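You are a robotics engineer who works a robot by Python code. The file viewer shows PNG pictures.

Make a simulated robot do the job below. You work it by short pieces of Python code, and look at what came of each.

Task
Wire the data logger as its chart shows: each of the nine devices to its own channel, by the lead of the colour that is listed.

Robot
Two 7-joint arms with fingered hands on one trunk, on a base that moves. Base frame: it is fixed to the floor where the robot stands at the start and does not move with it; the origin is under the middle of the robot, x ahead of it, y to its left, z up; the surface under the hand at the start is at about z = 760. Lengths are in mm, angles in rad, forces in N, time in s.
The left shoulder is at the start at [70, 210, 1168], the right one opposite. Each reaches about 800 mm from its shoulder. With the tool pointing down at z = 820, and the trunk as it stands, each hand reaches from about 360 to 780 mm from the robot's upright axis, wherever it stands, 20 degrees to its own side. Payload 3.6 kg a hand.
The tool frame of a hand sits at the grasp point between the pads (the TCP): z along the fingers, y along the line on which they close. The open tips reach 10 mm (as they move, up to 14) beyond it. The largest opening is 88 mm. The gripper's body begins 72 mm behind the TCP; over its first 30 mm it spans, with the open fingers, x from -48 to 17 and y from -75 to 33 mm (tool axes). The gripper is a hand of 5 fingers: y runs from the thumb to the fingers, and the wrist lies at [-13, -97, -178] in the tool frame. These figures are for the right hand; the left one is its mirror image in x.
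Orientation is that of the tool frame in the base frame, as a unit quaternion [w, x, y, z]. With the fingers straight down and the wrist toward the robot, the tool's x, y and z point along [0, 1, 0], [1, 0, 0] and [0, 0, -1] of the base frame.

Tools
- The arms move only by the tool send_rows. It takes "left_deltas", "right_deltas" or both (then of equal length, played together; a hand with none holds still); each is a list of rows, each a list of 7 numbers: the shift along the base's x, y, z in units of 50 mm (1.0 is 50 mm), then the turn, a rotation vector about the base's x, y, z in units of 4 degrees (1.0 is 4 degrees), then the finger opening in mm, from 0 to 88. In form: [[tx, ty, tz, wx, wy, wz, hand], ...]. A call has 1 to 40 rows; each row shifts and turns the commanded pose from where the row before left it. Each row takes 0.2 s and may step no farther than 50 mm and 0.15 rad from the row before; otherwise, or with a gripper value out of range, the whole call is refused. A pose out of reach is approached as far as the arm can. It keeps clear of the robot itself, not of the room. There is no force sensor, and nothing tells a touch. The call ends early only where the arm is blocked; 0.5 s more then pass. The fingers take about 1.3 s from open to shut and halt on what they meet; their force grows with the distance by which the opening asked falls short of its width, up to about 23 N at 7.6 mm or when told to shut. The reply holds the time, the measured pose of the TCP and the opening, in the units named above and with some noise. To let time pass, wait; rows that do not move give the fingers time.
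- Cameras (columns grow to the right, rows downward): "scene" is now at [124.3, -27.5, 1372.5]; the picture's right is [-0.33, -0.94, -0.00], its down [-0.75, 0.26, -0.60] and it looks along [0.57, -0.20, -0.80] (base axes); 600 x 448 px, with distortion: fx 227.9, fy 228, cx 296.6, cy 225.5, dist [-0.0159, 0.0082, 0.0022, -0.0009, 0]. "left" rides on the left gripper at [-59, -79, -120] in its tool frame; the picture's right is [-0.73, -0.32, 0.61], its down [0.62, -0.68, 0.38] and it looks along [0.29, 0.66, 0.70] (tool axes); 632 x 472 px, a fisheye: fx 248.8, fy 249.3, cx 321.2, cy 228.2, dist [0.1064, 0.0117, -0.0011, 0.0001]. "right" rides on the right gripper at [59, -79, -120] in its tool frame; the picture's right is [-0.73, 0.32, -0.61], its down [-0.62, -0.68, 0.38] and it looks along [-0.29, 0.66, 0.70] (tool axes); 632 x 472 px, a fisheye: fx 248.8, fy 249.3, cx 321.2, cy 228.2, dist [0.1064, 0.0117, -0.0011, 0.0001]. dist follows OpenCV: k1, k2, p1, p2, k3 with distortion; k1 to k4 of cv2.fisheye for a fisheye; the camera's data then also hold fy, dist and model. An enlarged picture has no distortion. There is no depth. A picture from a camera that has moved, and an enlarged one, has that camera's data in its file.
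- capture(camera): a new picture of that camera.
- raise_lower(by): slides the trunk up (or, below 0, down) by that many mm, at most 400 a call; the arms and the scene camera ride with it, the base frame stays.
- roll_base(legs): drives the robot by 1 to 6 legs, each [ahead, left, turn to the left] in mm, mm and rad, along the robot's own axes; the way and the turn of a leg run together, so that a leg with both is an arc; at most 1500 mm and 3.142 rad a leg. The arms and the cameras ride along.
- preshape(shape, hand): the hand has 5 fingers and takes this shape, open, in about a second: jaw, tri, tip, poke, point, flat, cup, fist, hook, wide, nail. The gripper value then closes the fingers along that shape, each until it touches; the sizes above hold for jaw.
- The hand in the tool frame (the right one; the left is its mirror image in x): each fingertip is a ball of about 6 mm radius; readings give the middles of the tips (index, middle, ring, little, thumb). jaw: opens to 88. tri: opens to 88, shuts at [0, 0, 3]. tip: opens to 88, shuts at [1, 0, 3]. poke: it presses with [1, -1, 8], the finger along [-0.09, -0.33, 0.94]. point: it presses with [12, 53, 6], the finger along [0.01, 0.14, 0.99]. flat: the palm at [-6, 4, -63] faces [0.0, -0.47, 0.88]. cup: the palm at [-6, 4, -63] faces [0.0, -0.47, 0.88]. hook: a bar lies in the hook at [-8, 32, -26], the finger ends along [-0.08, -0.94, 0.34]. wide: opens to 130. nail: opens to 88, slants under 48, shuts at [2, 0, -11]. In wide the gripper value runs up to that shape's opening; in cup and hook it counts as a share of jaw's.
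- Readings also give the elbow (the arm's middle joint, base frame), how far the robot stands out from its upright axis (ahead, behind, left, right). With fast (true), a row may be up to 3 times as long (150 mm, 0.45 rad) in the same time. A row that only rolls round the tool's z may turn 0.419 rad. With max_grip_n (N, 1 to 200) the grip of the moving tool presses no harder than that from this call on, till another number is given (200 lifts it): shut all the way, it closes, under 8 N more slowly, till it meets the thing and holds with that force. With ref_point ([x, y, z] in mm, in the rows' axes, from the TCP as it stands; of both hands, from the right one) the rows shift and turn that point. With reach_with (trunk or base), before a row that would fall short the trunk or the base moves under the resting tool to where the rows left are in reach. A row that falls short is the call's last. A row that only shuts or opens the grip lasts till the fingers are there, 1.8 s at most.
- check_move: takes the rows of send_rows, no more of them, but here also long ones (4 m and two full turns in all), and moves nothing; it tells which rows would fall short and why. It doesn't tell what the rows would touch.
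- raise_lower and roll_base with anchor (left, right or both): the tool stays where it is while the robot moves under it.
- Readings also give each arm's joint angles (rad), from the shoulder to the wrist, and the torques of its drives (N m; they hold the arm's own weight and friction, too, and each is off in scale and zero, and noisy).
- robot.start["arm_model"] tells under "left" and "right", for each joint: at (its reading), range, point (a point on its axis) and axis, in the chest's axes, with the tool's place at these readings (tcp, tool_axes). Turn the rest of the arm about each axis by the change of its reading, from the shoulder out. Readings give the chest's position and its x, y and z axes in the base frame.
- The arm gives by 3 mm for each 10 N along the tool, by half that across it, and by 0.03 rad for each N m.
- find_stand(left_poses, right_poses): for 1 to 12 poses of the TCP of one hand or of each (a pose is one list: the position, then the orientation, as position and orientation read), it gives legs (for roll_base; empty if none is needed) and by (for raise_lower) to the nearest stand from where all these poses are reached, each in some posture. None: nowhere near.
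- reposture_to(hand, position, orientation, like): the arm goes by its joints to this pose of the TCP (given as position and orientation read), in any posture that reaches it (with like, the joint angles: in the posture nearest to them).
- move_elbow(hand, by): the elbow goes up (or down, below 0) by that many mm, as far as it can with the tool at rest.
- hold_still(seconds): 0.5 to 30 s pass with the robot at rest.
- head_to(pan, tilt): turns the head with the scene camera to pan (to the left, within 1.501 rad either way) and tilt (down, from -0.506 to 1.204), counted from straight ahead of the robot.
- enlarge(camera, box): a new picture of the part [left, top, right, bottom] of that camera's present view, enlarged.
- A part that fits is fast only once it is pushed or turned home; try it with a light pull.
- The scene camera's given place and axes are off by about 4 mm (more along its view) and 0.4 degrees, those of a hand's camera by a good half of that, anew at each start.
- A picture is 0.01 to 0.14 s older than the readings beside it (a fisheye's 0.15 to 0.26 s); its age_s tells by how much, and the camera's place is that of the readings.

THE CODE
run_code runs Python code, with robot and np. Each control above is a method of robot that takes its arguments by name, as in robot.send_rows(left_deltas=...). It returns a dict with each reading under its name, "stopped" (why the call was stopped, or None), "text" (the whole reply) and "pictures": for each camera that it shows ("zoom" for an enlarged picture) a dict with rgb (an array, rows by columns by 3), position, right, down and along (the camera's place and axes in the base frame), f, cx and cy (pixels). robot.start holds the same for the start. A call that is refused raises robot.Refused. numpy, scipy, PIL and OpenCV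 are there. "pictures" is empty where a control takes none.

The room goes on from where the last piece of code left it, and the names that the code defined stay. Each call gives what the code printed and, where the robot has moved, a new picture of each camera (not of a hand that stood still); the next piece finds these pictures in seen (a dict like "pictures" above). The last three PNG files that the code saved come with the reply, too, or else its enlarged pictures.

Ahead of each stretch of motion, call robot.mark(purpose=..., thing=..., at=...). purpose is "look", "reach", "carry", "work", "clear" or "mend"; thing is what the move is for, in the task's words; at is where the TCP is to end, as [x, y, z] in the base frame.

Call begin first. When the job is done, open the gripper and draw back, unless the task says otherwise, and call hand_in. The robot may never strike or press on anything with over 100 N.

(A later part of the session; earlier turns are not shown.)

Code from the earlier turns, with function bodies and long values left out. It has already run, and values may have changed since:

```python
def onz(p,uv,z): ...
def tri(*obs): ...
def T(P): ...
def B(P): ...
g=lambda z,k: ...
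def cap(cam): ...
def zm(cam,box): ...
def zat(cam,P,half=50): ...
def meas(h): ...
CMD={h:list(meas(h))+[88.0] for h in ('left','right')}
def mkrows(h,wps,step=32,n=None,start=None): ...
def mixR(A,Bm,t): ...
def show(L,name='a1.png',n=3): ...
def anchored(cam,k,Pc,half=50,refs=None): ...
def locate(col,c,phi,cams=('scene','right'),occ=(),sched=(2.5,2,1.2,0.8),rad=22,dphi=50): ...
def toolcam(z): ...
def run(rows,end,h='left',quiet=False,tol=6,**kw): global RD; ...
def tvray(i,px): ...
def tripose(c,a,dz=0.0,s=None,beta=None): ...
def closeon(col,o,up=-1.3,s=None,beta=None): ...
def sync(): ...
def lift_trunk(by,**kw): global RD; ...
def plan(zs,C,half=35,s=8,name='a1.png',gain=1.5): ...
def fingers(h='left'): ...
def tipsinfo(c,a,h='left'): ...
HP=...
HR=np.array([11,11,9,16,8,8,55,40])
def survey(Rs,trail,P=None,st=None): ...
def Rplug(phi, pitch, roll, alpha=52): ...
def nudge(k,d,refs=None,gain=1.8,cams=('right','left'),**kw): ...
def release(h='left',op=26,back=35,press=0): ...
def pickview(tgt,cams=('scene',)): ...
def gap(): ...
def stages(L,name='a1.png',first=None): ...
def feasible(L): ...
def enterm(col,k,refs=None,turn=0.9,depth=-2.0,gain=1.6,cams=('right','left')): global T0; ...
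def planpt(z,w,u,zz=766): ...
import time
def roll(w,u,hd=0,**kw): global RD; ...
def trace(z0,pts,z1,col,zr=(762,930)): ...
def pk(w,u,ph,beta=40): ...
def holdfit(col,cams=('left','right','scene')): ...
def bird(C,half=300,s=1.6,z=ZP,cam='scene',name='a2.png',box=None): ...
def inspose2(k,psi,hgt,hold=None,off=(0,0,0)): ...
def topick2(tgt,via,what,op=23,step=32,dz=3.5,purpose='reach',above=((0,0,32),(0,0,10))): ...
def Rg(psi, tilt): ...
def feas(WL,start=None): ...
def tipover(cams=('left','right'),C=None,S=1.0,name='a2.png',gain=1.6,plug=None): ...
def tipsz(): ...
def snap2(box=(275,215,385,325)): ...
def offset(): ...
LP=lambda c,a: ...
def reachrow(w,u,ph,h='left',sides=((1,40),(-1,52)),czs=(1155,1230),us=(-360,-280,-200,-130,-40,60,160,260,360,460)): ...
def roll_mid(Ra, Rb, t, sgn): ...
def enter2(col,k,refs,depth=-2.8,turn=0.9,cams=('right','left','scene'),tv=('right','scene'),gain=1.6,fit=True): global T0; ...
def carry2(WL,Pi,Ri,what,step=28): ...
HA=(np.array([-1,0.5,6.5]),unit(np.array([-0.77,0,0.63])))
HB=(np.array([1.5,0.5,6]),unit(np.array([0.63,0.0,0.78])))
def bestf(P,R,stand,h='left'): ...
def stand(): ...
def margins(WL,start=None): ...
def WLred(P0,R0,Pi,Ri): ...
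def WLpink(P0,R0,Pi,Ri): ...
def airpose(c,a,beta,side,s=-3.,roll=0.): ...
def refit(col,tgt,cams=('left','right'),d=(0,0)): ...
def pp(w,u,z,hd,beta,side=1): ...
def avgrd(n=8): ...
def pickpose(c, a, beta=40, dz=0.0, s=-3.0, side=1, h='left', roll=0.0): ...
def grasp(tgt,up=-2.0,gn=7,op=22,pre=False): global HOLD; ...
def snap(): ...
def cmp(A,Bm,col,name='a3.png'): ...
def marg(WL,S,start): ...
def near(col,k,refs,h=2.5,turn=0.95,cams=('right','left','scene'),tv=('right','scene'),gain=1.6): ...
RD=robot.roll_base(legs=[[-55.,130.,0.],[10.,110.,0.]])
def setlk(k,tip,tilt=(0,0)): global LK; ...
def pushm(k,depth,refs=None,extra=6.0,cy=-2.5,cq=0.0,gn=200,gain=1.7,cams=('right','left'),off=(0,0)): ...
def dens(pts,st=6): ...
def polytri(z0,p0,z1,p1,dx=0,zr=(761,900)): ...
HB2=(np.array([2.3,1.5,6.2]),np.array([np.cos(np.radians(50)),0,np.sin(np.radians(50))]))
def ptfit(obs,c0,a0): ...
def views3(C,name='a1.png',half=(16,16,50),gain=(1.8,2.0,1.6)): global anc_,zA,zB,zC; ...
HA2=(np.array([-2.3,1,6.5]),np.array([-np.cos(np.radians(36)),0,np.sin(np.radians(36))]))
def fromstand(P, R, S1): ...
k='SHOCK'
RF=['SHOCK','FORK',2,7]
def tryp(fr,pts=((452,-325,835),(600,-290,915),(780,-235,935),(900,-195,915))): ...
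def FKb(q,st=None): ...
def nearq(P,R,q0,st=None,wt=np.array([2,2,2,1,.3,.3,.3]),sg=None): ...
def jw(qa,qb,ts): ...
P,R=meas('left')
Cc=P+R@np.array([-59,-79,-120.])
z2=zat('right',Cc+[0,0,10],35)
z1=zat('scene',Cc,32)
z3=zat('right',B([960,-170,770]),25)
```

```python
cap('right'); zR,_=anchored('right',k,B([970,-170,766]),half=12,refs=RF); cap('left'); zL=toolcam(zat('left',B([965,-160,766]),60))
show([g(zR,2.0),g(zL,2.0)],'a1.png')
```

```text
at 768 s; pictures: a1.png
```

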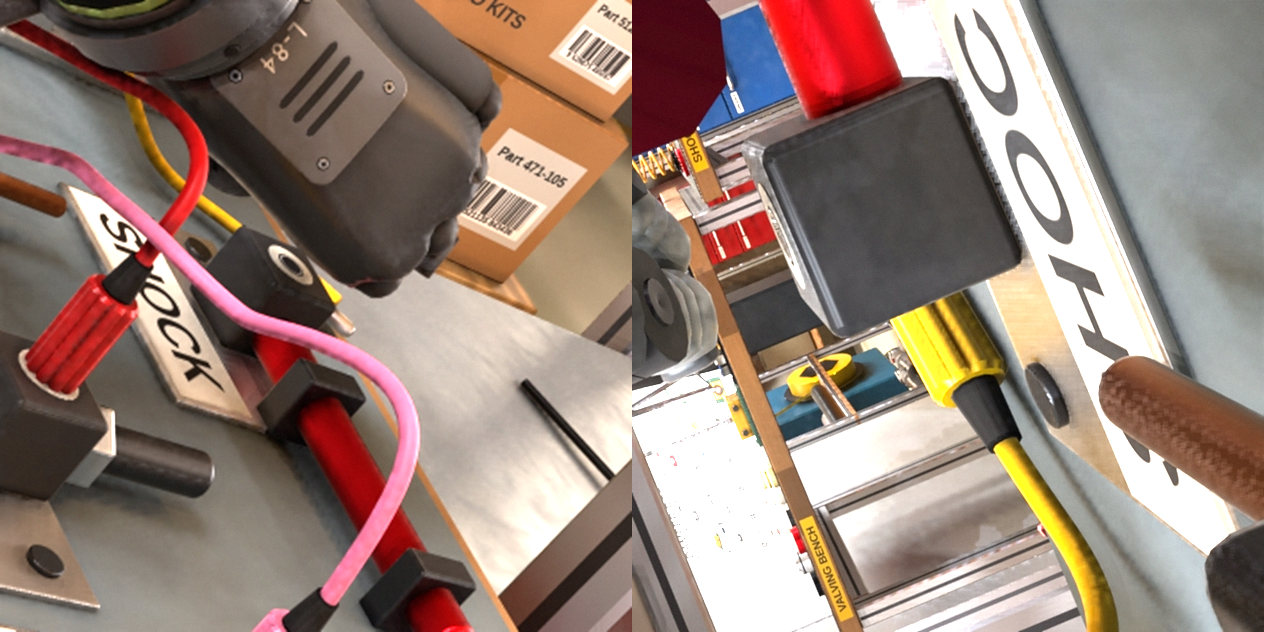

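```python
for hz in (765.7,767.5):
    print(hz,'ball',T(onz(zR,(347,327),hz)),'cableR',T(onz(zR,(232,224),762)),T(onz(zR,(175,180),762)),'rearL',T(onz(zL,(338,382),hz)),'bootL',T(onz(zL,(374,441),hz)))
print('edge',T(onz(zR,(420,475),759.4)),T(onz(zR,(495,625),759.4)),T(onz(zR,(262,202),759.4)))
X,e=tri((zR,(232,224)),(zL,(374,441))); print(T(X),e)
```

```text
765.7 ball [ 981.4 -169.8  765.7] cableR [ 957.7 -129.   762. ] [ 940.6 -116.6  762. ] rearL [ 958.9 -147.3  765.7] bootL [ 950.1 -140.1  765.7]
767.5 ball [ 978.  -172.9  767.5] cableR [ 957.7 -129.   762. ] [ 940.6 -116.6  762. ] rearL [ 949.2 -150.7  767.5] bootL [ 940.9 -143.8  767.5]
edge [ 985.2 -226.7  759.4] [ 978.1 -289.1  759.4] [ 987.  -102.2  759.4]
[ 946.7 -140.9  767.2] [1.0, 1.0]
at 768 s; pictures: none, as the robot has not moved
```

```python
P0,R0,_=CMD['left']; R1=Rg(-70,40); print(T(R1.T))
WL=[(P0+B([-2,0,35]),R0,8),(P0+B([-12,0,80]),mixR(R0,R1,0.25),16),(B([872,-170,925]),R1,20)]
print(margins(WL),feas(WL))
for w in WL: print(T(w[0]),'cam',T(w[0]+w[1]@np.array([-59,-79,-120.])))
assert feas(WL)[0]
robot.mark(purpose='mend',thing='yellow plug, fallen behind SHOCK',at=[float(x) for x in WL[-1][0]])
rows,end=mkrows('left',WL,24); run(rows,end,max_grip_n=7); time.sleep(0.4)
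C=B([880,-140,800])
cap('right'); zR,b=anchored('right',k,C,half=60,refs=RF); cap('left'); zL=toolcam(zat('left',C,150)); cap('scene'); zS=zat('scene',C,40)
show([g(zR,1.6),g(zL,1.6),g(zS,1.5)],'a1.png')
```

```text
[[ 0.7  0.3  0.6]
 [ 0.3 -0.9  0. ]
 [ 0.6  0.2 -0.8]]
[0.45, 0.55, 0.64, 0.75, 0.77, 0.74, 0.74, 0.77, 0.81, 0.85, 0.88, 0.9, 0.91, 0.92] (True, 'every row is in reach')
[ 922.  -187.2  843. ] cam [ 768.8 -212.3  837. ]
[ 912.  -187.2  888. ] cam [ 757.4 -198.7  898.3]
[ 872. -170.  925.] cam [ 730.  -137.6  979. ]
left T [ 871.8 -171.2  924.9] err(T) [-0.2 -1.2 -0.1] rot [-3.3  3.2  7.4] grip 18.3 q [1.74, 0.81, -2.27, 1.47, 0.66, -0.27, 0.35] t 771.9 chest z 1203.6
at 772 s; pictures: scene, left, a1.png
```

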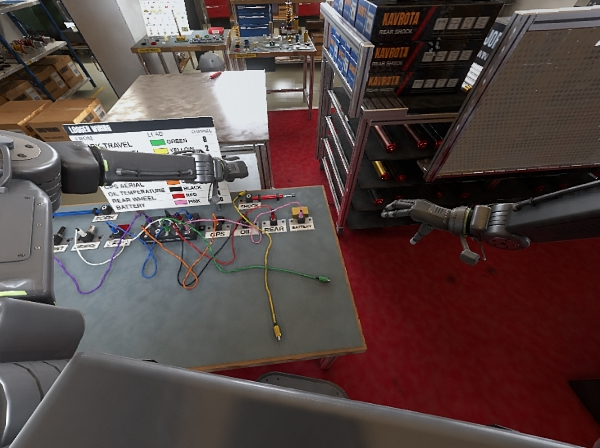

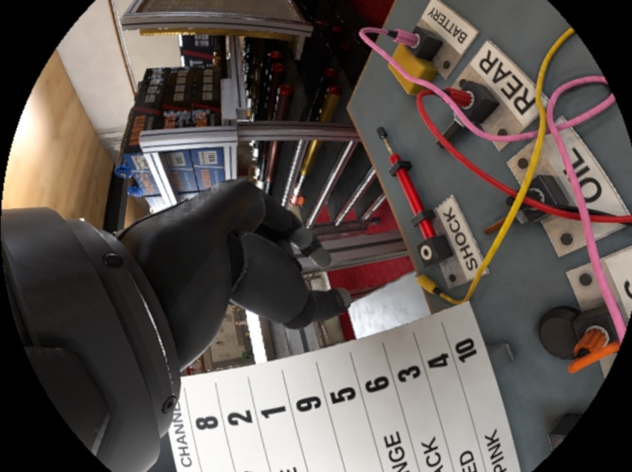

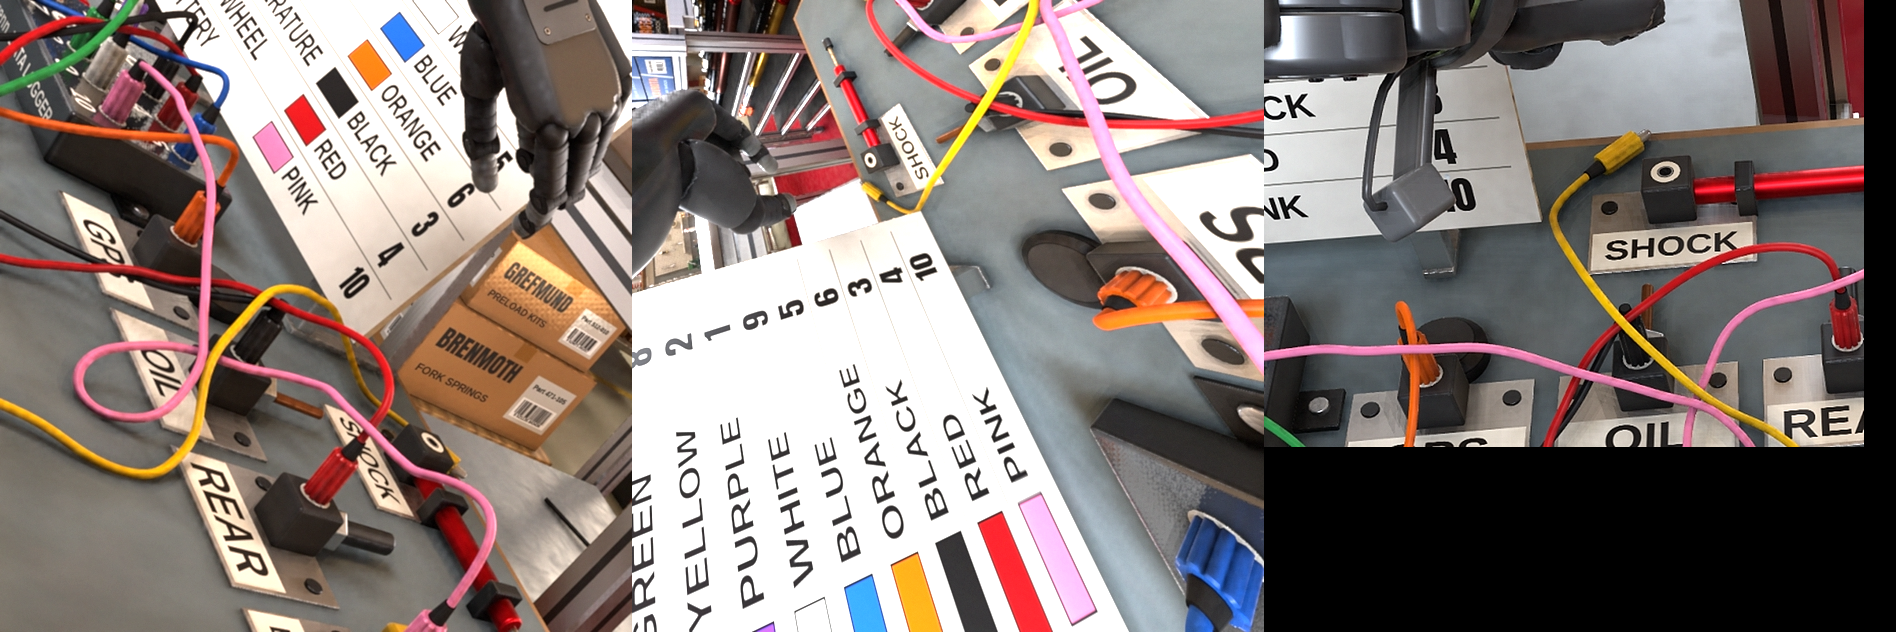

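```python
ps=np.array([(1590,178),(1565,196),(1553,220),(1560,243),(1572,259),(1585,275),(1598,291),(1610,305),(1625,323),(1640,340),(1670,370),(1700,393),(1740,415),(1790,443)])-[1264,0]
pr=[(403,422),(380,405),(362,385),(352,355),(343,325),(325,298),(295,288),(265,295),(240,320),(218,355),(205,390),(195,430),(180,460),(150,474)]
YC=polytri(zS,ps,zR,pr); print(YC)
pl=np.array([(880,196),(905,211),(920,206),(935,178),(955,145),(975,118),(1000,80),(1020,45),(1033,10)])-[632,0]
print(polytri(zS,ps,zL,pl))
X,e=tri((zS,(1541-1264,222)),(zL,(290,212))); print('corner',T(X),e)
print(polytri(zS,np.array([(1525,150),(1508,70)])-[1264,0],zL,np.array([(922,212),(632,272)])-[632,0],zr=(761,1000)))
print('red',polytri(zS,np.array([(1580,372),(1610,330),(1640,308),(1680,282),(1720,258),(1770,246),(1820,253)])-[1264,0],zR,[(100,265),(170,275),(230,278),(280,300),(340,325),(375,355),(387,390),(375,425)]))
```

```text
[[ 939.5 -128.   765.5]
 [ 909.8 -126.2  778. ]
 [ 857.3 -140.7  814.5]
 [ 838.4 -149.1  822.5]
 [ 825.6 -156.2  824.5]
 [ 813.4 -163.1  826. ]
 [ 805.  -168.8  825. ]
 [ 795.  -175.6  823. ]
 [ 788.7 -181.7  817.5]
 [ 779.3 -193.6  805.5]
 [ 772.6 -205.8  795. ]
 [ 766.9 -222.7  783. ]
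 [ 759.6 -244.3  767.5]]
[[ 937.7 -144.1  779. ]
 [ 917.5 -133.8  787. ]
 [ 893.3 -130.8  794.5]
 [ 849.6 -142.8  822.5]
 [ 830.8 -151.2  830.5]
 [ 818.1 -158.2  832.5]
 [ 808.8 -164.3  831. ]
 [ 804.1 -169.   826. ]
 [ 793.2 -176.1  825. ]
 [ 784.8 -182.6  822. ]
 [ 772.6 -195.   813.5]
 [ 780.2 -204.3  785.5]]
corner [ 881.9 -127.3  804. ] [0.9, 0.9]
[[ 885.1 -130.4  851. ]
 [ 887.4 -133.5  898.5]]
red [[ 781.  -152.7  807.5]
 [ 795.  -168.   819. ]
 [ 800.7 -182.8  826. ]
 [ 805.7 -202.6  836. ]
 [ 812.5 -221.8  842.5]
 [ 828.9 -243.5  830.5]
 [ 805.9 -267.8  847.5]]
at 772 s; pictures: none, as the robot has not moved
```

```python
ps_=cap('scene'); zS2=zm('scene',[150,105,260,215]); pl_=cap('left'); show([g(zS2,1.2),g(pl_,1.2)],'a1.png')
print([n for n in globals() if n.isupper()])
```

```text
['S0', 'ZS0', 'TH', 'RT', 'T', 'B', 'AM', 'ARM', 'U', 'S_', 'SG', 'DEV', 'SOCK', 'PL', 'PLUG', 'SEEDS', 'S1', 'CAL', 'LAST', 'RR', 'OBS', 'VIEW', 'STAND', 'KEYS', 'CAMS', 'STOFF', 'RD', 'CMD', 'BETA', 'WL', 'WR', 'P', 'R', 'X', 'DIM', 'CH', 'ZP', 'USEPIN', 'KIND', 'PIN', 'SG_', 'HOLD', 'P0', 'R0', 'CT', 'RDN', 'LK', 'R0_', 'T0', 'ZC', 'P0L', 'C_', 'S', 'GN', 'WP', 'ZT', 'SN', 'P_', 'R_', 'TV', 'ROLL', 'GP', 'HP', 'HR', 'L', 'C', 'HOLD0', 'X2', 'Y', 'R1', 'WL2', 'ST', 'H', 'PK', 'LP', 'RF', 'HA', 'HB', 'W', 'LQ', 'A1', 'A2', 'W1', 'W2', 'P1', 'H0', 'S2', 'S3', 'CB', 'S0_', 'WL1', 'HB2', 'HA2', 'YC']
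at 772 s; pictures: a1.png
```

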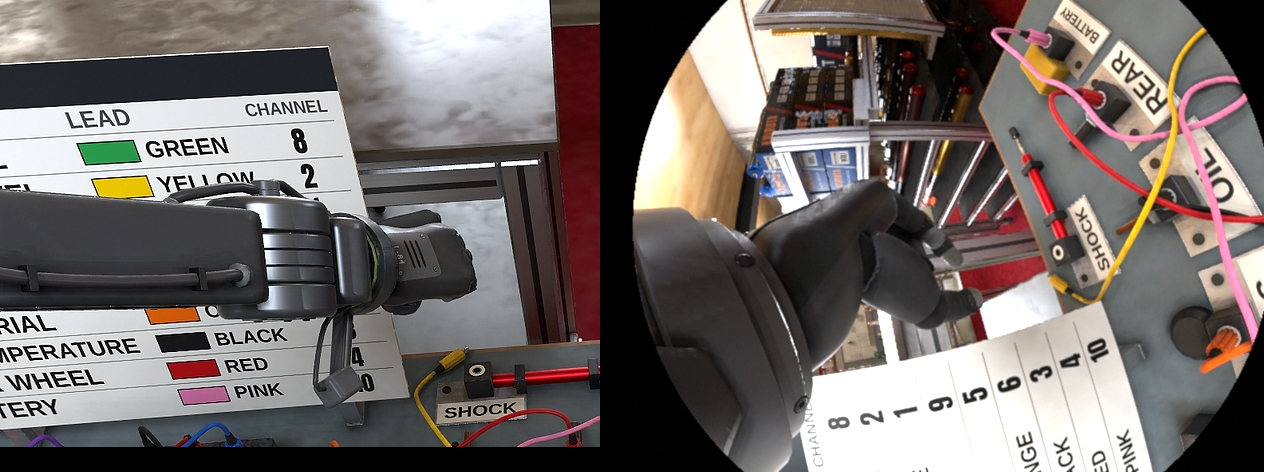

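```python
for nm,a_,b_ in (('8',(300,142),(839-632,422)),('2',(310,177),(868-632,417)),('corner',(412,400),(1102-632,302))):
    X,e=tri((zS2,a_),(pl_,b_)); print(nm,T(X),e)
print(HA,HB,HB2,HA2)
```

```text
8 [ 953.   -87.4 1021.6] [0.1, 0.1]
2 [942.2 -89.2 997.7] [0.1, 0.1]
corner [ 903.9 -122.8  779. ] [0.2, 0.2]
(array([-1. ,  0.5,  6.5]), array([-0.8,  0. ,  0.6])) (array([1.5, 0.5, 6. ]), array([0.6, 0. , 0.8])) (array([2.3, 1.5, 6.2]), array([0.6, 0. , 0.8])) (array([-2.3,  1. ,  6.5]), array([-0.8,  0. ,  0.6]))
at 772 s; pictures: none, as the robot has not moved
```

```python
st=stand(); print(st)
for psi in (60,70,80,90,100):
    P,R=inspose2('SHOCK',psi,-9.6,hold=HB2); out=[]
    for s_ in (st,(149,-350,-14.6,1204),(149,-350,0,1204),(149,-282,0,1204),(149,-420,0,1204),(149,-282,-14.6,1120)):
        m,q=bestf(P,R,s_); out.append(round(m,2))
    m,q=bestf(P,R,st); print(psi,out,None if q is None else np.round(q,2).tolist(),'wrist',T(P+R@np.array([13,-97,-178.])),'cam',T(P+R@np.array([-59,-79,-120.])))
for (w,u) in ((520,-150),(500,-60),(660,-380),(560,-200)):
    print((w,u),[(hd,round(bestf(*pp(w,u,765,hd,50,-1),st)[0],2)) for hd in range(-150,181,30)])
```

```text
(np.float64(148.92562773616592), np.float64(-282.084309034354), np.float64(-14.576002418001915), 1203.6)
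60 [0.42, 0.53, -9, -9, -9, 0.43] [0.75, 0.03, 0.0, 0.72, -0.65, -0.76, 1.85] wrist [ 771.2 -207.5  934.7] cam [ 860.3 -238.2  936.6]
70 [0.24, 0.43, -9, -9, -9, 0.38] [0.85, -0.08, 0.26, 0.54, -1.07, -0.78, 2.08] wrist [ 777.5 -234.8  934.7] cam [ 870.5 -249.5  936.6]
80 [-9, 0.22, -9, -9, -9, 0.3] None wrist [ 788.3 -260.5  934.7] cam [ 882.5 -258.9  936.6]
90 [-9, -9, -9, -9, -9, 0.12] None wrist [ 803.5 -284.   934.7] cam [ 896.  -266.   936.6]
100 [-9, -9, -9, -9, -9, -9] None wrist [ 822.6 -304.5  934.7] cam [ 910.5 -270.7  936.6]
(520, -150) [(-150, -0.06), (-120, 0.08), (-90, 0.34), (-60, 0.74), (-30, 0.52), (0, 0.36), (30, 0.32), (60, 0.11), (90, -0.1), (120, -0.1), (150, -0.1), (180, -0.1)]
(500, -60) [(-150, -0.04), (-120, 0.05), (-90, 0.22), (-60, 0.55), (-30, 0.62), (0, 0.42), (30, 0.3), (60, 0.3), (90, 0.03), (120, -0.14), (150, -0.11), (180, -0.06)]
(660, -380) [(-150, -9), (-120, -9), (-90, -0.06), (-60, 0.75), (-30, 0.98), (0, 0.78), (30, 0.34), (60, 0.02), (90, -0.09), (120, -9), (150, -9), (180, -9)]
(560, -200) [(-150, -0.18), (-120, 0.0), (-90, 0.32), (-60, 0.75), (-30, 0.57), (0, 0.42), (30, 0.41), (60, 0.15), (90, -0.15), (120, -0.13), (150, -0.15), (180, -0.21)]
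at 772 s; pictures: none, as the robot has not moved
```

```python
print(RD['trunk travel left (down, up)'],RD['stands out'])
for zc in (1204,1160,1120,1080,1040):
    s_=st[:3]+(zc,); out=[]
    for psi in (65,70,75,80):
        P,R=inspose2('SHOCK',psi,-9.6,hold=HB2); m,q=bestf(P,R,s_); out.append(round(m,2))
    P,R=inspose2('SHOCK',72,-9.6,hold=HB2); m,q=bestf(P,R,s_)
    print(zc,out,None if q is None else np.round(q,2).tolist(),[(hd,round(bestf(*pp(600,-200,765,hd,50,-1),s_)[0],2)) for hd in (-90,-60,-30,0)],'green',round(bestf(*pp(565,-418,765,-91,50,-1),s_)[0],2))
print(RD['left_fingertips']); print(np.shape(HP),np.shape(HR))
```

```text
[-736.0, 204.0] [694.0, 267.0, 495.0, 449.0]
1204 [0.34, 0.24, 0.03, -9] [0.88, -0.08, 0.27, 0.47, -1.13, -0.8, 2.16] [(-90, 0.22), (-60, 0.68), (-30, 0.69), (0, 0.5)] green 0.45
1160 [0.44, 0.43, 0.4, 0.27] [1.37, 0.29, -2.15, 0.76, -2.32, 0.99, -0.32] [(-90, 0.23), (-60, 0.67), (-30, 0.54), (0, 0.35)] green 0.48
1120 [0.43, 0.38, 0.33, 0.3] [1.49, 0.35, -2.18, 0.91, -2.29, 1.05, -0.32] [(-90, 0.22), (-60, 0.67), (-30, 0.43), (0, 0.23)] green 0.5
1080 [0.38, 0.34, 0.3, 0.25] [1.59, 0.39, -2.19, 1.02, -2.25, 1.1, -0.34] [(-90, 0.21), (-60, 0.64), (-30, 0.33), (0, 0.12)] green 0.5
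1040 [0.35, 0.3, 0.27, 0.23] [1.72, 0.39, -2.28, 1.09, -2.14, 1.1, -0.35] [(-90, 0.18), (-60, 0.56), (-30, 0.25), (0, 0.03)] green 0.49
[[-1.0, 14.6, 4.4], [7.5, -3.2, -38.9], [20.9, -5.4, -46.7], [30.5, -6.3, -52.2], [0.6, -16.5, 1.9]]
(8, 3) (8,)
at 772 s; pictures: none, as the robot has not moved
```

```python
Xc=B([845,-145.5,822.5]); R1=Rg(-67,25); Pc=Xc-R1@np.array([0,0,1.5])
WL=[(Pc-42*R1[:,2],R1,22),(Pc-14*R1[:,2],R1,22)]
print(margins(WL),feas(WL+[(Pc,R1,22)]),T(WL[0][0]))
for X in ([48,-75,-72],[48,33,-72],[48,-75,-102],[-59,-79,-120],[30,-6,-52]): print(T(Pc+R1@np.array(X,float)))
assert feas(WL+[(Pc,R1,22)])[0]
robot.mark(purpose='mend',thing='yellow lead, by its cable',at=[float(x) for x in Pc])
rows,end=mkrows('left',WL,22); r2,end=mkrows('left',[(Pc,R1,22)],6,start=end); run(rows+r2,end); time.sleep(0.4)
tipover(cams=('left','right','scene'))
```

```text
[0.92, 0.91, 0.9, 0.89, 0.89, 0.89, 0.89, 0.9, 0.9, 0.91, 0.91, 0.92, 0.93, 0.95] (True, 'every row is in reach') [ 828.1 -152.7  861.9]
[827.1 -71.6 909.4]
[ 869.3 -171.   909.4]
[815.5 -76.6 936.6]
[ 717.6 -113.7  907.7]
[ 846.9 -138.2  883.7]
left T [ 843.1 -145.3  823.1] err(T) [-1.3  0.4 -0.8] rot [0.7 3.4 3.5] grip 20.6 q [1.49, 0.79, -2.21, 1.25, 1.68, -0.14, -0.56] t 775.1 chest z 1204.3
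at 775 s; pictures: scene, left, a2.png
```

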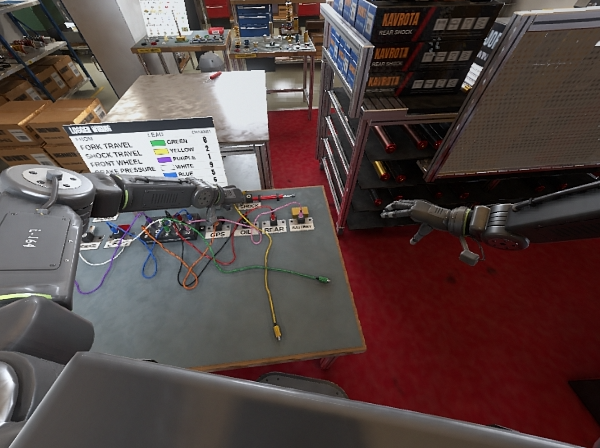

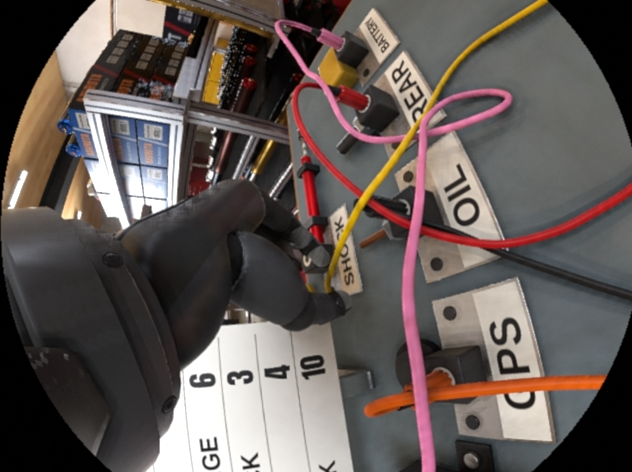

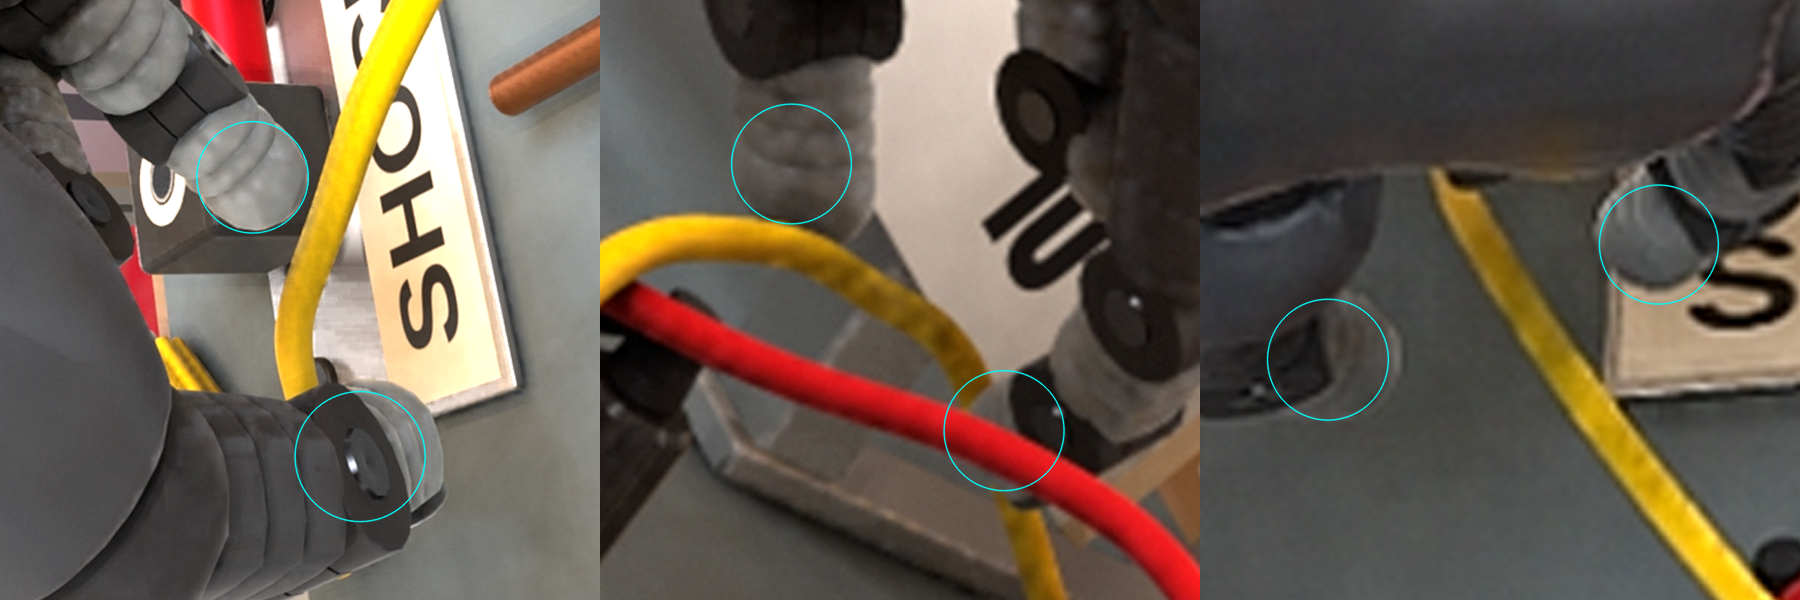

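```python
P0,R0,_=CMD['left']; P1=P0+1.8*R0[:,2]
rows,e=mkrows('left',[(P1,R0,14)],3); e=(e[0],e[1],0.)
run(rows+[[0,0,0,0,0,0,0.]]*2,e,max_grip_n=12); print(gap(),tipsz()); time.sleep(0.3)
tipover(cams=('left','right'))
```

```text
left T [ 844.8 -145.2  822.9] err(T) [-0.3  0.2  0.7] rot [1.3 1.5 1.5] grip 0.0 q [1.46, 0.8, -2.15, 1.25, 1.65, -0.16, -0.57] t 777.1 chest z 1205.1 
11.9 TCPz 822.9 cmd 822.2 idx 818.1 thb 820.7  [-2.3, 5.2, 4.2] [0.2, -6.7, 2.5]
at 777 s; pictures: scene, left, a2.png
```

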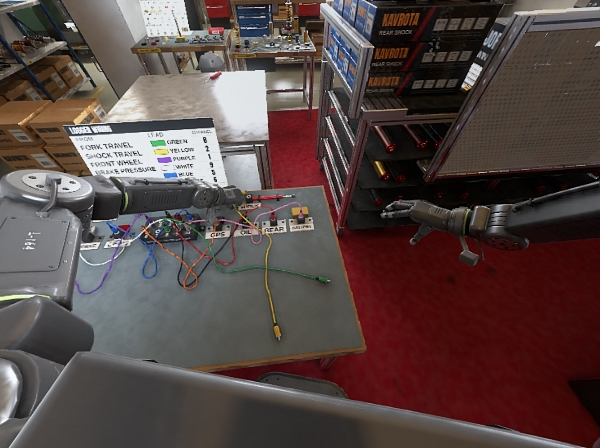

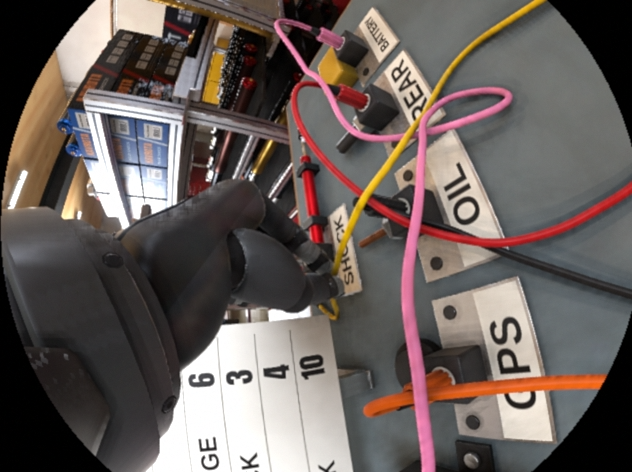

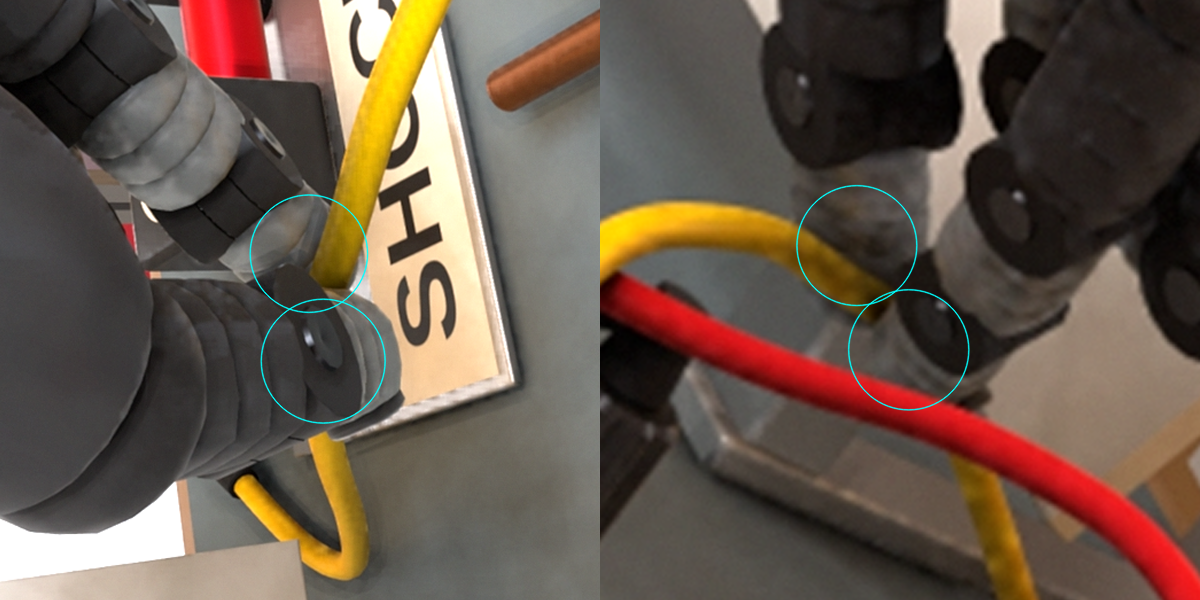

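```python
P0,R0,_=CMD['left']
WL=[(B([848,-158,865]),R0,0),(B([845,-180,925]),R0,0),(B([810,-215,985]),Rg(-85,22),0)]
print(margins(WL),feas(WL)); assert feas(WL)[0]
robot.mark(purpose='mend',thing='yellow lead, lifted out by its cable',at=[float(x) for x in WL[-1][0]])
rows,end=mkrows('left',WL,18); run(rows,end); print(gap()); time.sleep(1.0)
C=meas('left')[0]+B([20,0,-70])
cap('right'); zR=zat('right',C,90); cap('left'); zL=toolcam(zat('left',C,200)); cap('scene'); zS=zat('scene',C,55)
show([g(zR,1.6),g(zL,1.6),g(zS,1.5)],'a1.png')
```

```text
[0.91, 0.94, 0.96, 0.93, 0.9, 0.87, 0.84, 0.81, 0.81, 0.82, 0.79, 0.77, 0.74, 0.71] (True, 'every row is in reach')
left T [ 809.4 -214.8  986. ] err(T) [-0.6  0.2  1. ] rot [ 2.6 -1.6  5. ] grip 0.0 q [1.65, 0.92, -1.86, 1.52, 1.82, -0.62, -0.88] t 780.7 chest z 1213.2 
12.3
at 784 s; pictures: scene, left, a1.png
```

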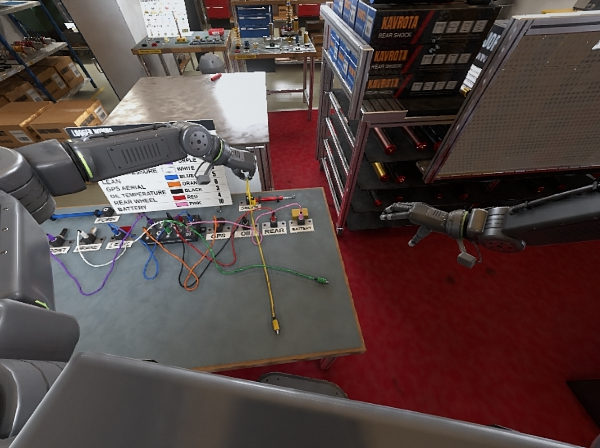

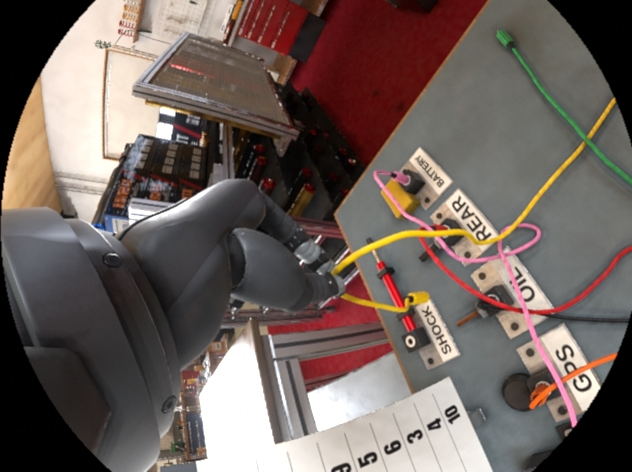

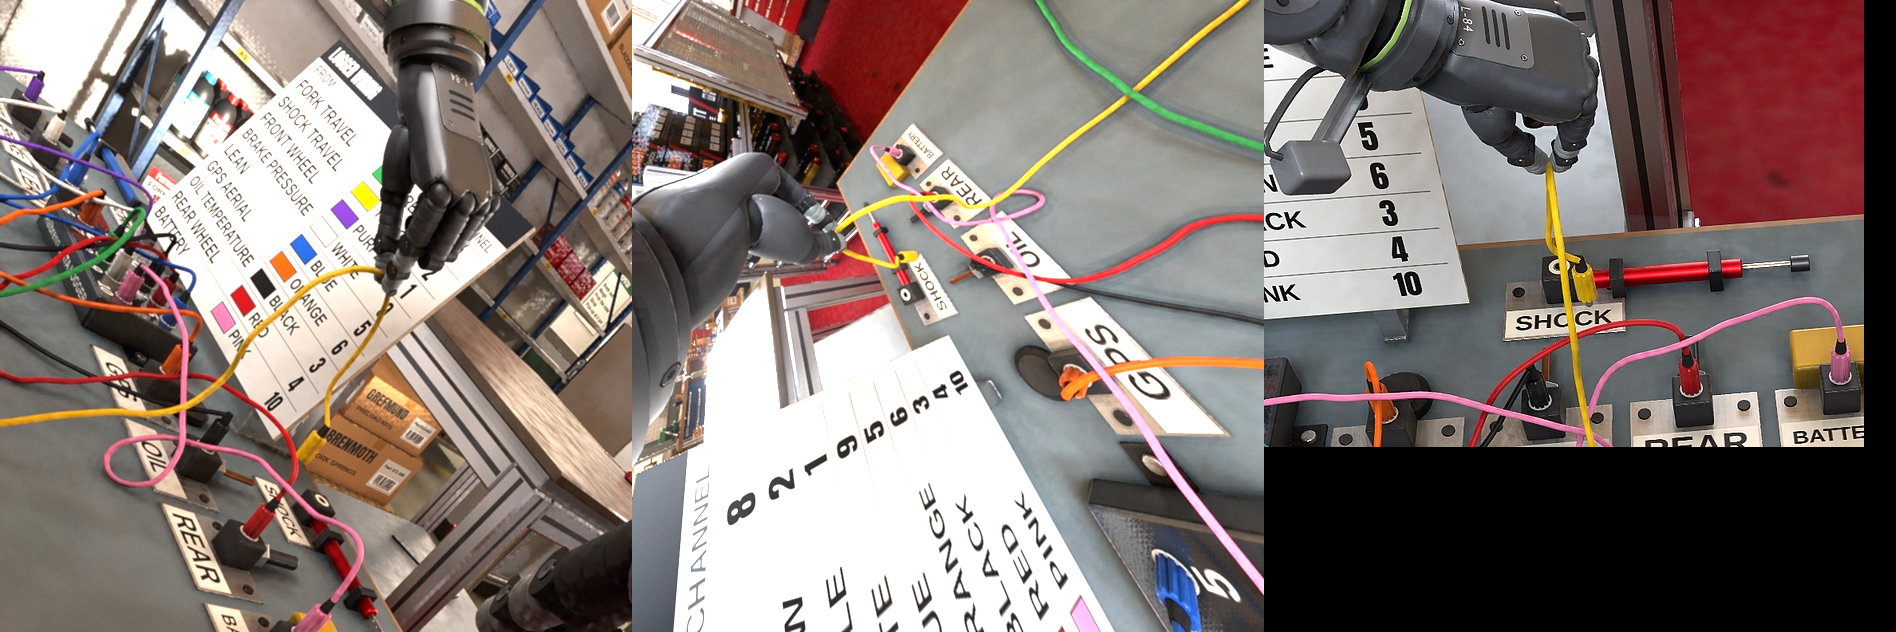

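```python
X,e=tri((zR,(303,462)),(zS,(1589-1264,305))); print('hang',T(X-meas('left')[0]),e)
Rl=Rg(-143,22)
WL=[(B([765,-272,990]),Rg(-105,22),0),(B([722,-362,955]),Rg(-130,22),0),(B([704,-408,912]),Rl,0)]
WL2=[(B([698,-400,885]),Rl,0),(B([684,-380,858]),Rl,0),(B([664,-352,822]),Rl,0),(B([644,-324,785]),Rl,0)]
print(margins(WL+WL2),feas(WL+WL2)); assert feas(WL+WL2)[0]
robot.mark(purpose='mend',thing='yellow plug, laid down for a firm grip',at=[float(x) for x in WL2[-1][0]])
r1,end=mkrows('left',WL,22); r2,end=mkrows('left',WL2,16,start=end); run(r1+r2,end); print(gap()); time.sleep(0.5)
C=B([670,-330,770])
cap('right'); zR=zat('right',C,90); cap('left'); zL=toolcam(zat('left',B([700,-400,765]),100)); cap('scene'); zS=zat('scene',C,55)
show([g(zR,1.6),g(zL,1.6),g(zS,1.5)],'a1.png')
```

```text
hang [  44.2    0.6 -157.7] [3.6, 3.6]
[0.73, 0.71, 0.68, 0.69, 0.66, 0.63, 0.6, 0.57, 0.52, 0.52, 0.55, 0.58, 0.61, 0.65] (True, 'every row is in reach')
left T [ 643.4 -322.4  785. ] err(T) [-0.6  1.6  0. ] rot [-0.5 -3.5  5.2] grip 0.0 q [1.13, 0.64, -1.7, 1.38, 2.09, -0.82, -2.01] t 792.0 chest z 1205.6 
8.4
at 792 s; pictures: scene, left, a1.png
```

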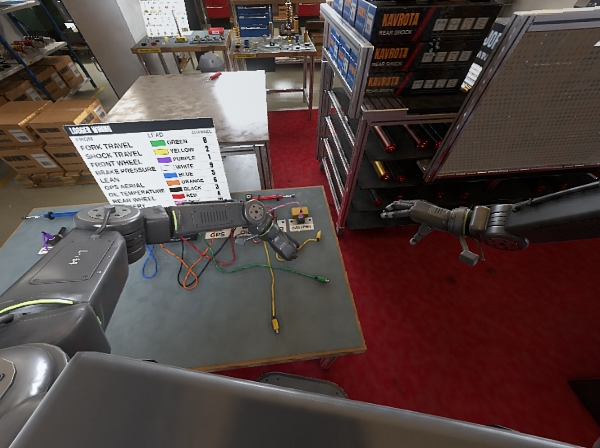

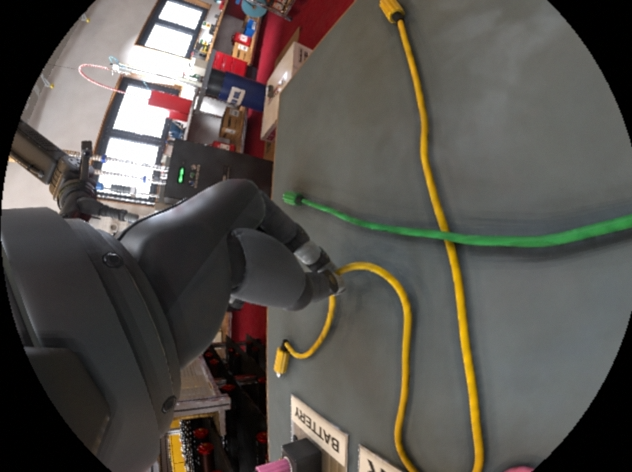

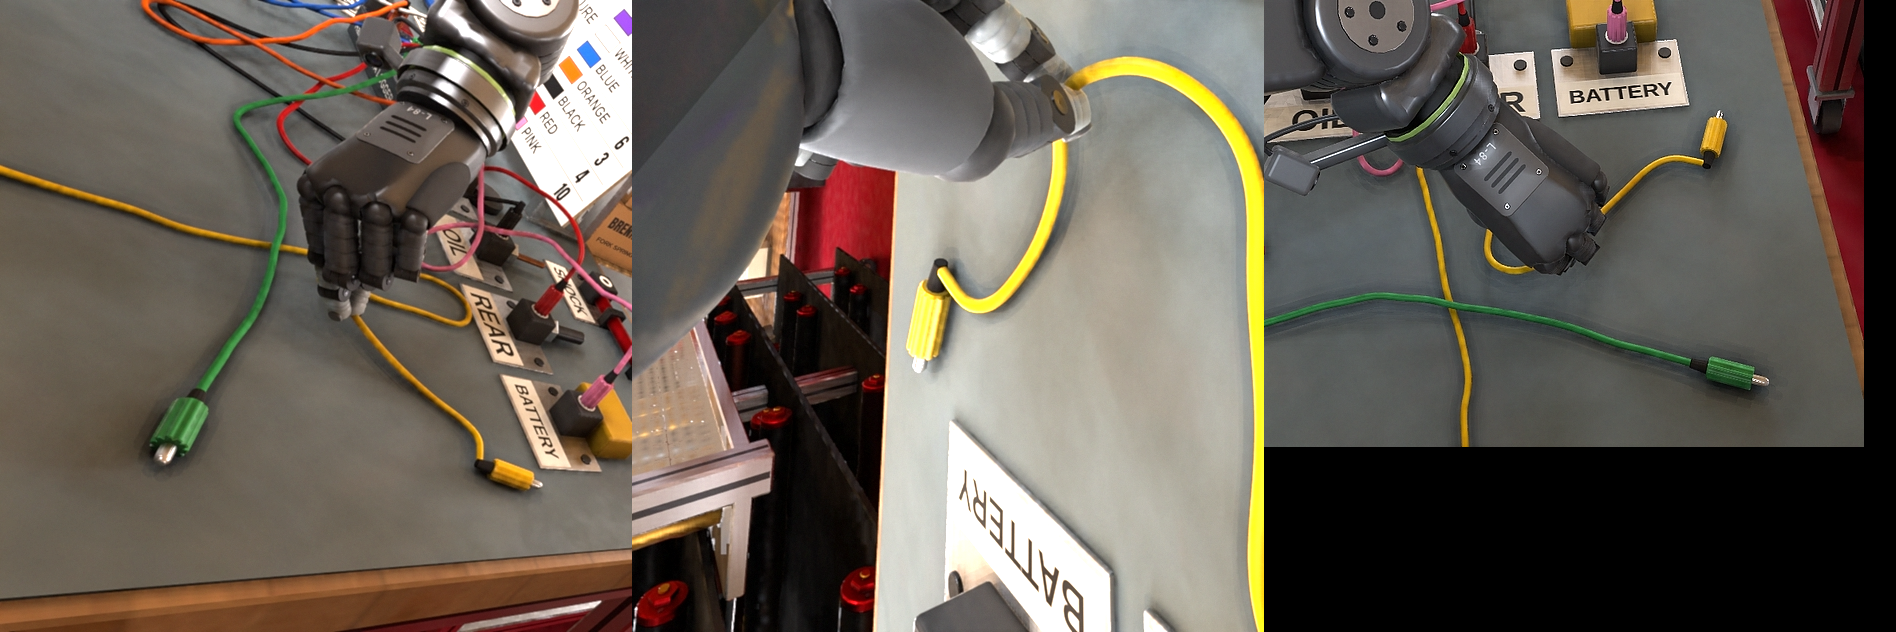

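```python
tgt=locate('yellow',B([728,-432,0]),-20-13.9,cams=('scene','right'))
PK=dict(beta=50,side=-1,s=-3.5,roll=0.)
Pp,Rp=pickpose(tgt['c'],tgt['a'],dz=3.5,**PK); print(T(Pp),bestf(Pp,Rp,stand()))
print([ (n,globals()[n]) for n in ('ROLL','GP') ])
for X in ([13,-97,-178],[-59,-79,-120],[0,-57,-60],[-17,-75,-72],[-17,33,-72]): print(X,T(Pp+Rp@np.array(X,float)))
```

```text
yellow [ 729.3 -430.4  765.7] phi(table) -20.0 63 1.0
[ 724.1 -428.   771. ] (0.81380783487469, array([ 0.9,  0.4, -1.6,  1.2,  0.6, -0.1, -0.6]))
[('ROLL', 0), ('GP', array([0. , 0.5, 2.8]))]
[13, -97, -178] [ 637.  -293.1  895.4]
[-59, -79, -120] [ 629.2 -309.4  802.9]
[0, -57, -60] [ 700.5 -358.8  809.6]
[-17, -75, -72] [ 687.7 -335.   804.3]
[-17, 33, -72] [ 650.8 -436.4  804.3]
at 792 s; pictures: a1.png
```

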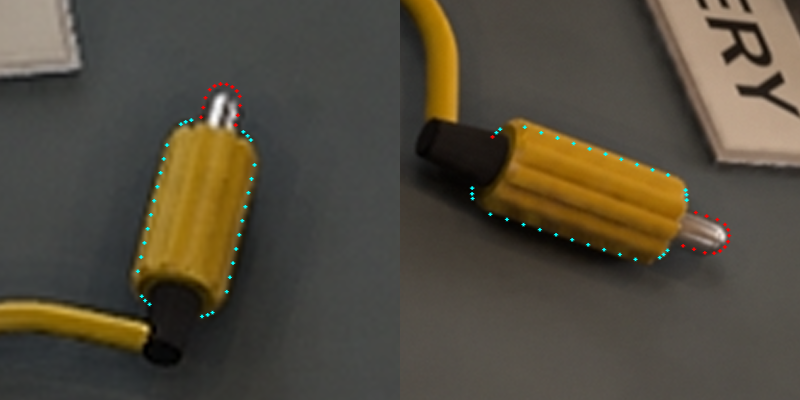

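```python
P0,R0,_=CMD['left']
via=[(P0+B([0,0,14]),R0,24),(P0+B([18,-30,42]),mixR(R0,Rp,0.35),24),(Pp+B([-14,10,48]),Rp,22)]
WLc=via+[(Pp+B([-4,2,26]),Rp,22),(Pp+[0,0,10],Rp,22),(Pp,Rp,22)]
print(margins(WLc),feas(WLc)); assert feas(WLc)[0]
robot.mark(purpose='mend',thing='yellow cable, let go',at=[float(x) for x in P0])
run([[0,0,-0.2,0,0,0,8.],[0,0,0,0,0,0,22.]],(P0-[0,0,10],R0,22.),quiet=True)
t1=locate('yellow',tgt['c'],-20-13.9,cams=('scene','right'))
tgt=t1
topick2(tgt,via,'yellow plug',op=22,above=((-4,2,26),(0,0,10)),purpose='mend')
time.sleep(0.4)
t2=refit('yellow',tgt,cams=('left','right'))
tipover(cams=('left','right'),plug=(t2['c'],t2['a']))
```

```text
[0.65, 0.66, 0.74, 0.77, 0.83, 0.9, 0.92, 0.95, 0.96, 0.97, 0.95, 0.91, 0.86, 0.81] (True, 'every row is in reach')
yellow [ 729.3 -430.9  765.8] phi(table) -19.6 62 1.0
left T [ 724.2 -429.6  776. ] err(T) [ 0.  -1.1  5. ] rot [-16.5   2.6   1.3] grip 21.3 q [0.86, 0.43, -1.46, 1.29, 0.63, -0.18, -0.71] t 797.4 chest z 1202.7 
[ 724.1 -427.3  766.6] phi -29.0 15 0.87
index along 7.7 across -18.9 up 7.8; thumb along -0.6 across 15.4 up 7.9
at 797 s; pictures: scene, left, a1.png, a2.png
```

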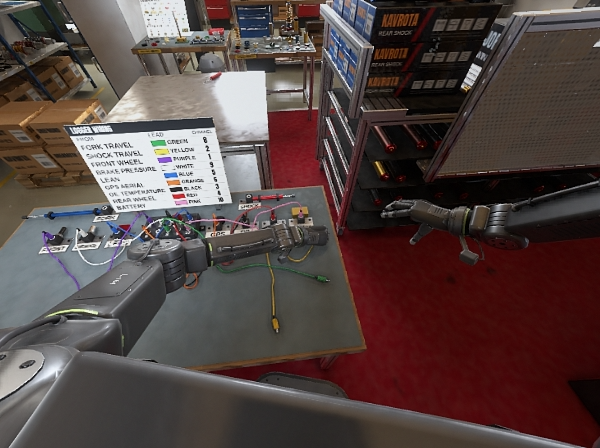

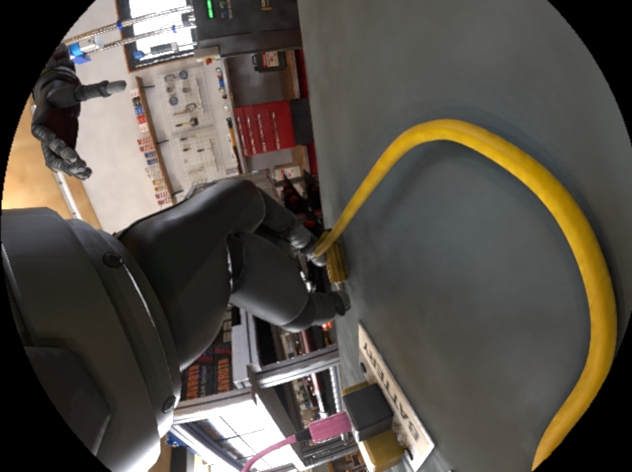

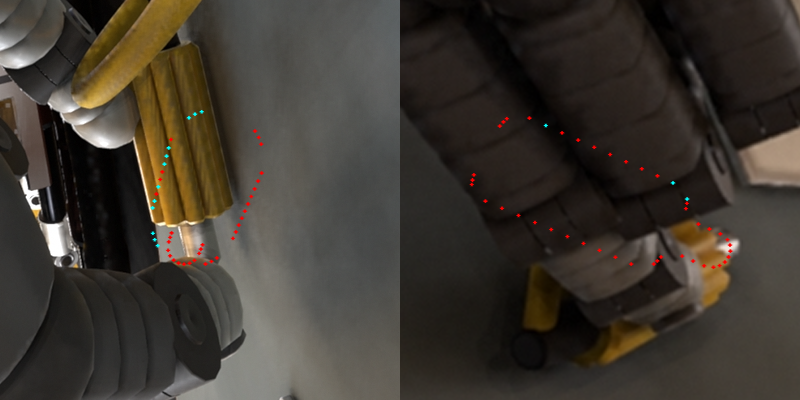

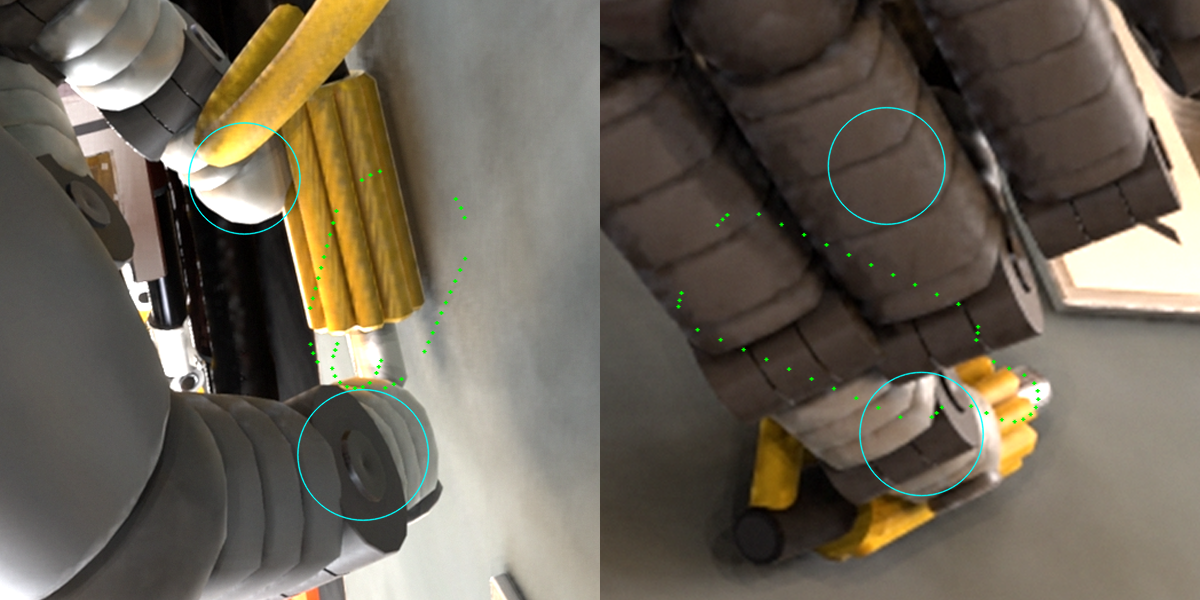

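```python
P0,R0,_=CMD['left']
robot.mark(purpose='mend',thing='yellow plug',at=[float(x) for x in P0+[0,0,28]])
rows,e=mkrows('left',[(P0+B([-4,2,28]),R0,24)],10); run(rows,e); time.sleep(0.6)
C=B([725,-440,766])
cap('right'); zR=zat('right',C,22); cap('left'); zL=toolcam(zat('left',C,80)); cap('scene'); zS=zat('scene',C,22)
show([g(zR,1.8),g(zL,1.8),g(zS,1.6)],'a1.png')
```

```text
left T [ 719.2 -427.1  798. ] err(T) [-1.  -0.6 -1. ] rot [-1.8  4.7  5. ] grip 25.1 q [0.86, 0.48, -1.43, 1.4, 0.61, -0.27, -0.69] t 798.9 chest z 1204.7
at 799 s; pictures: scene, left, a1.png
```

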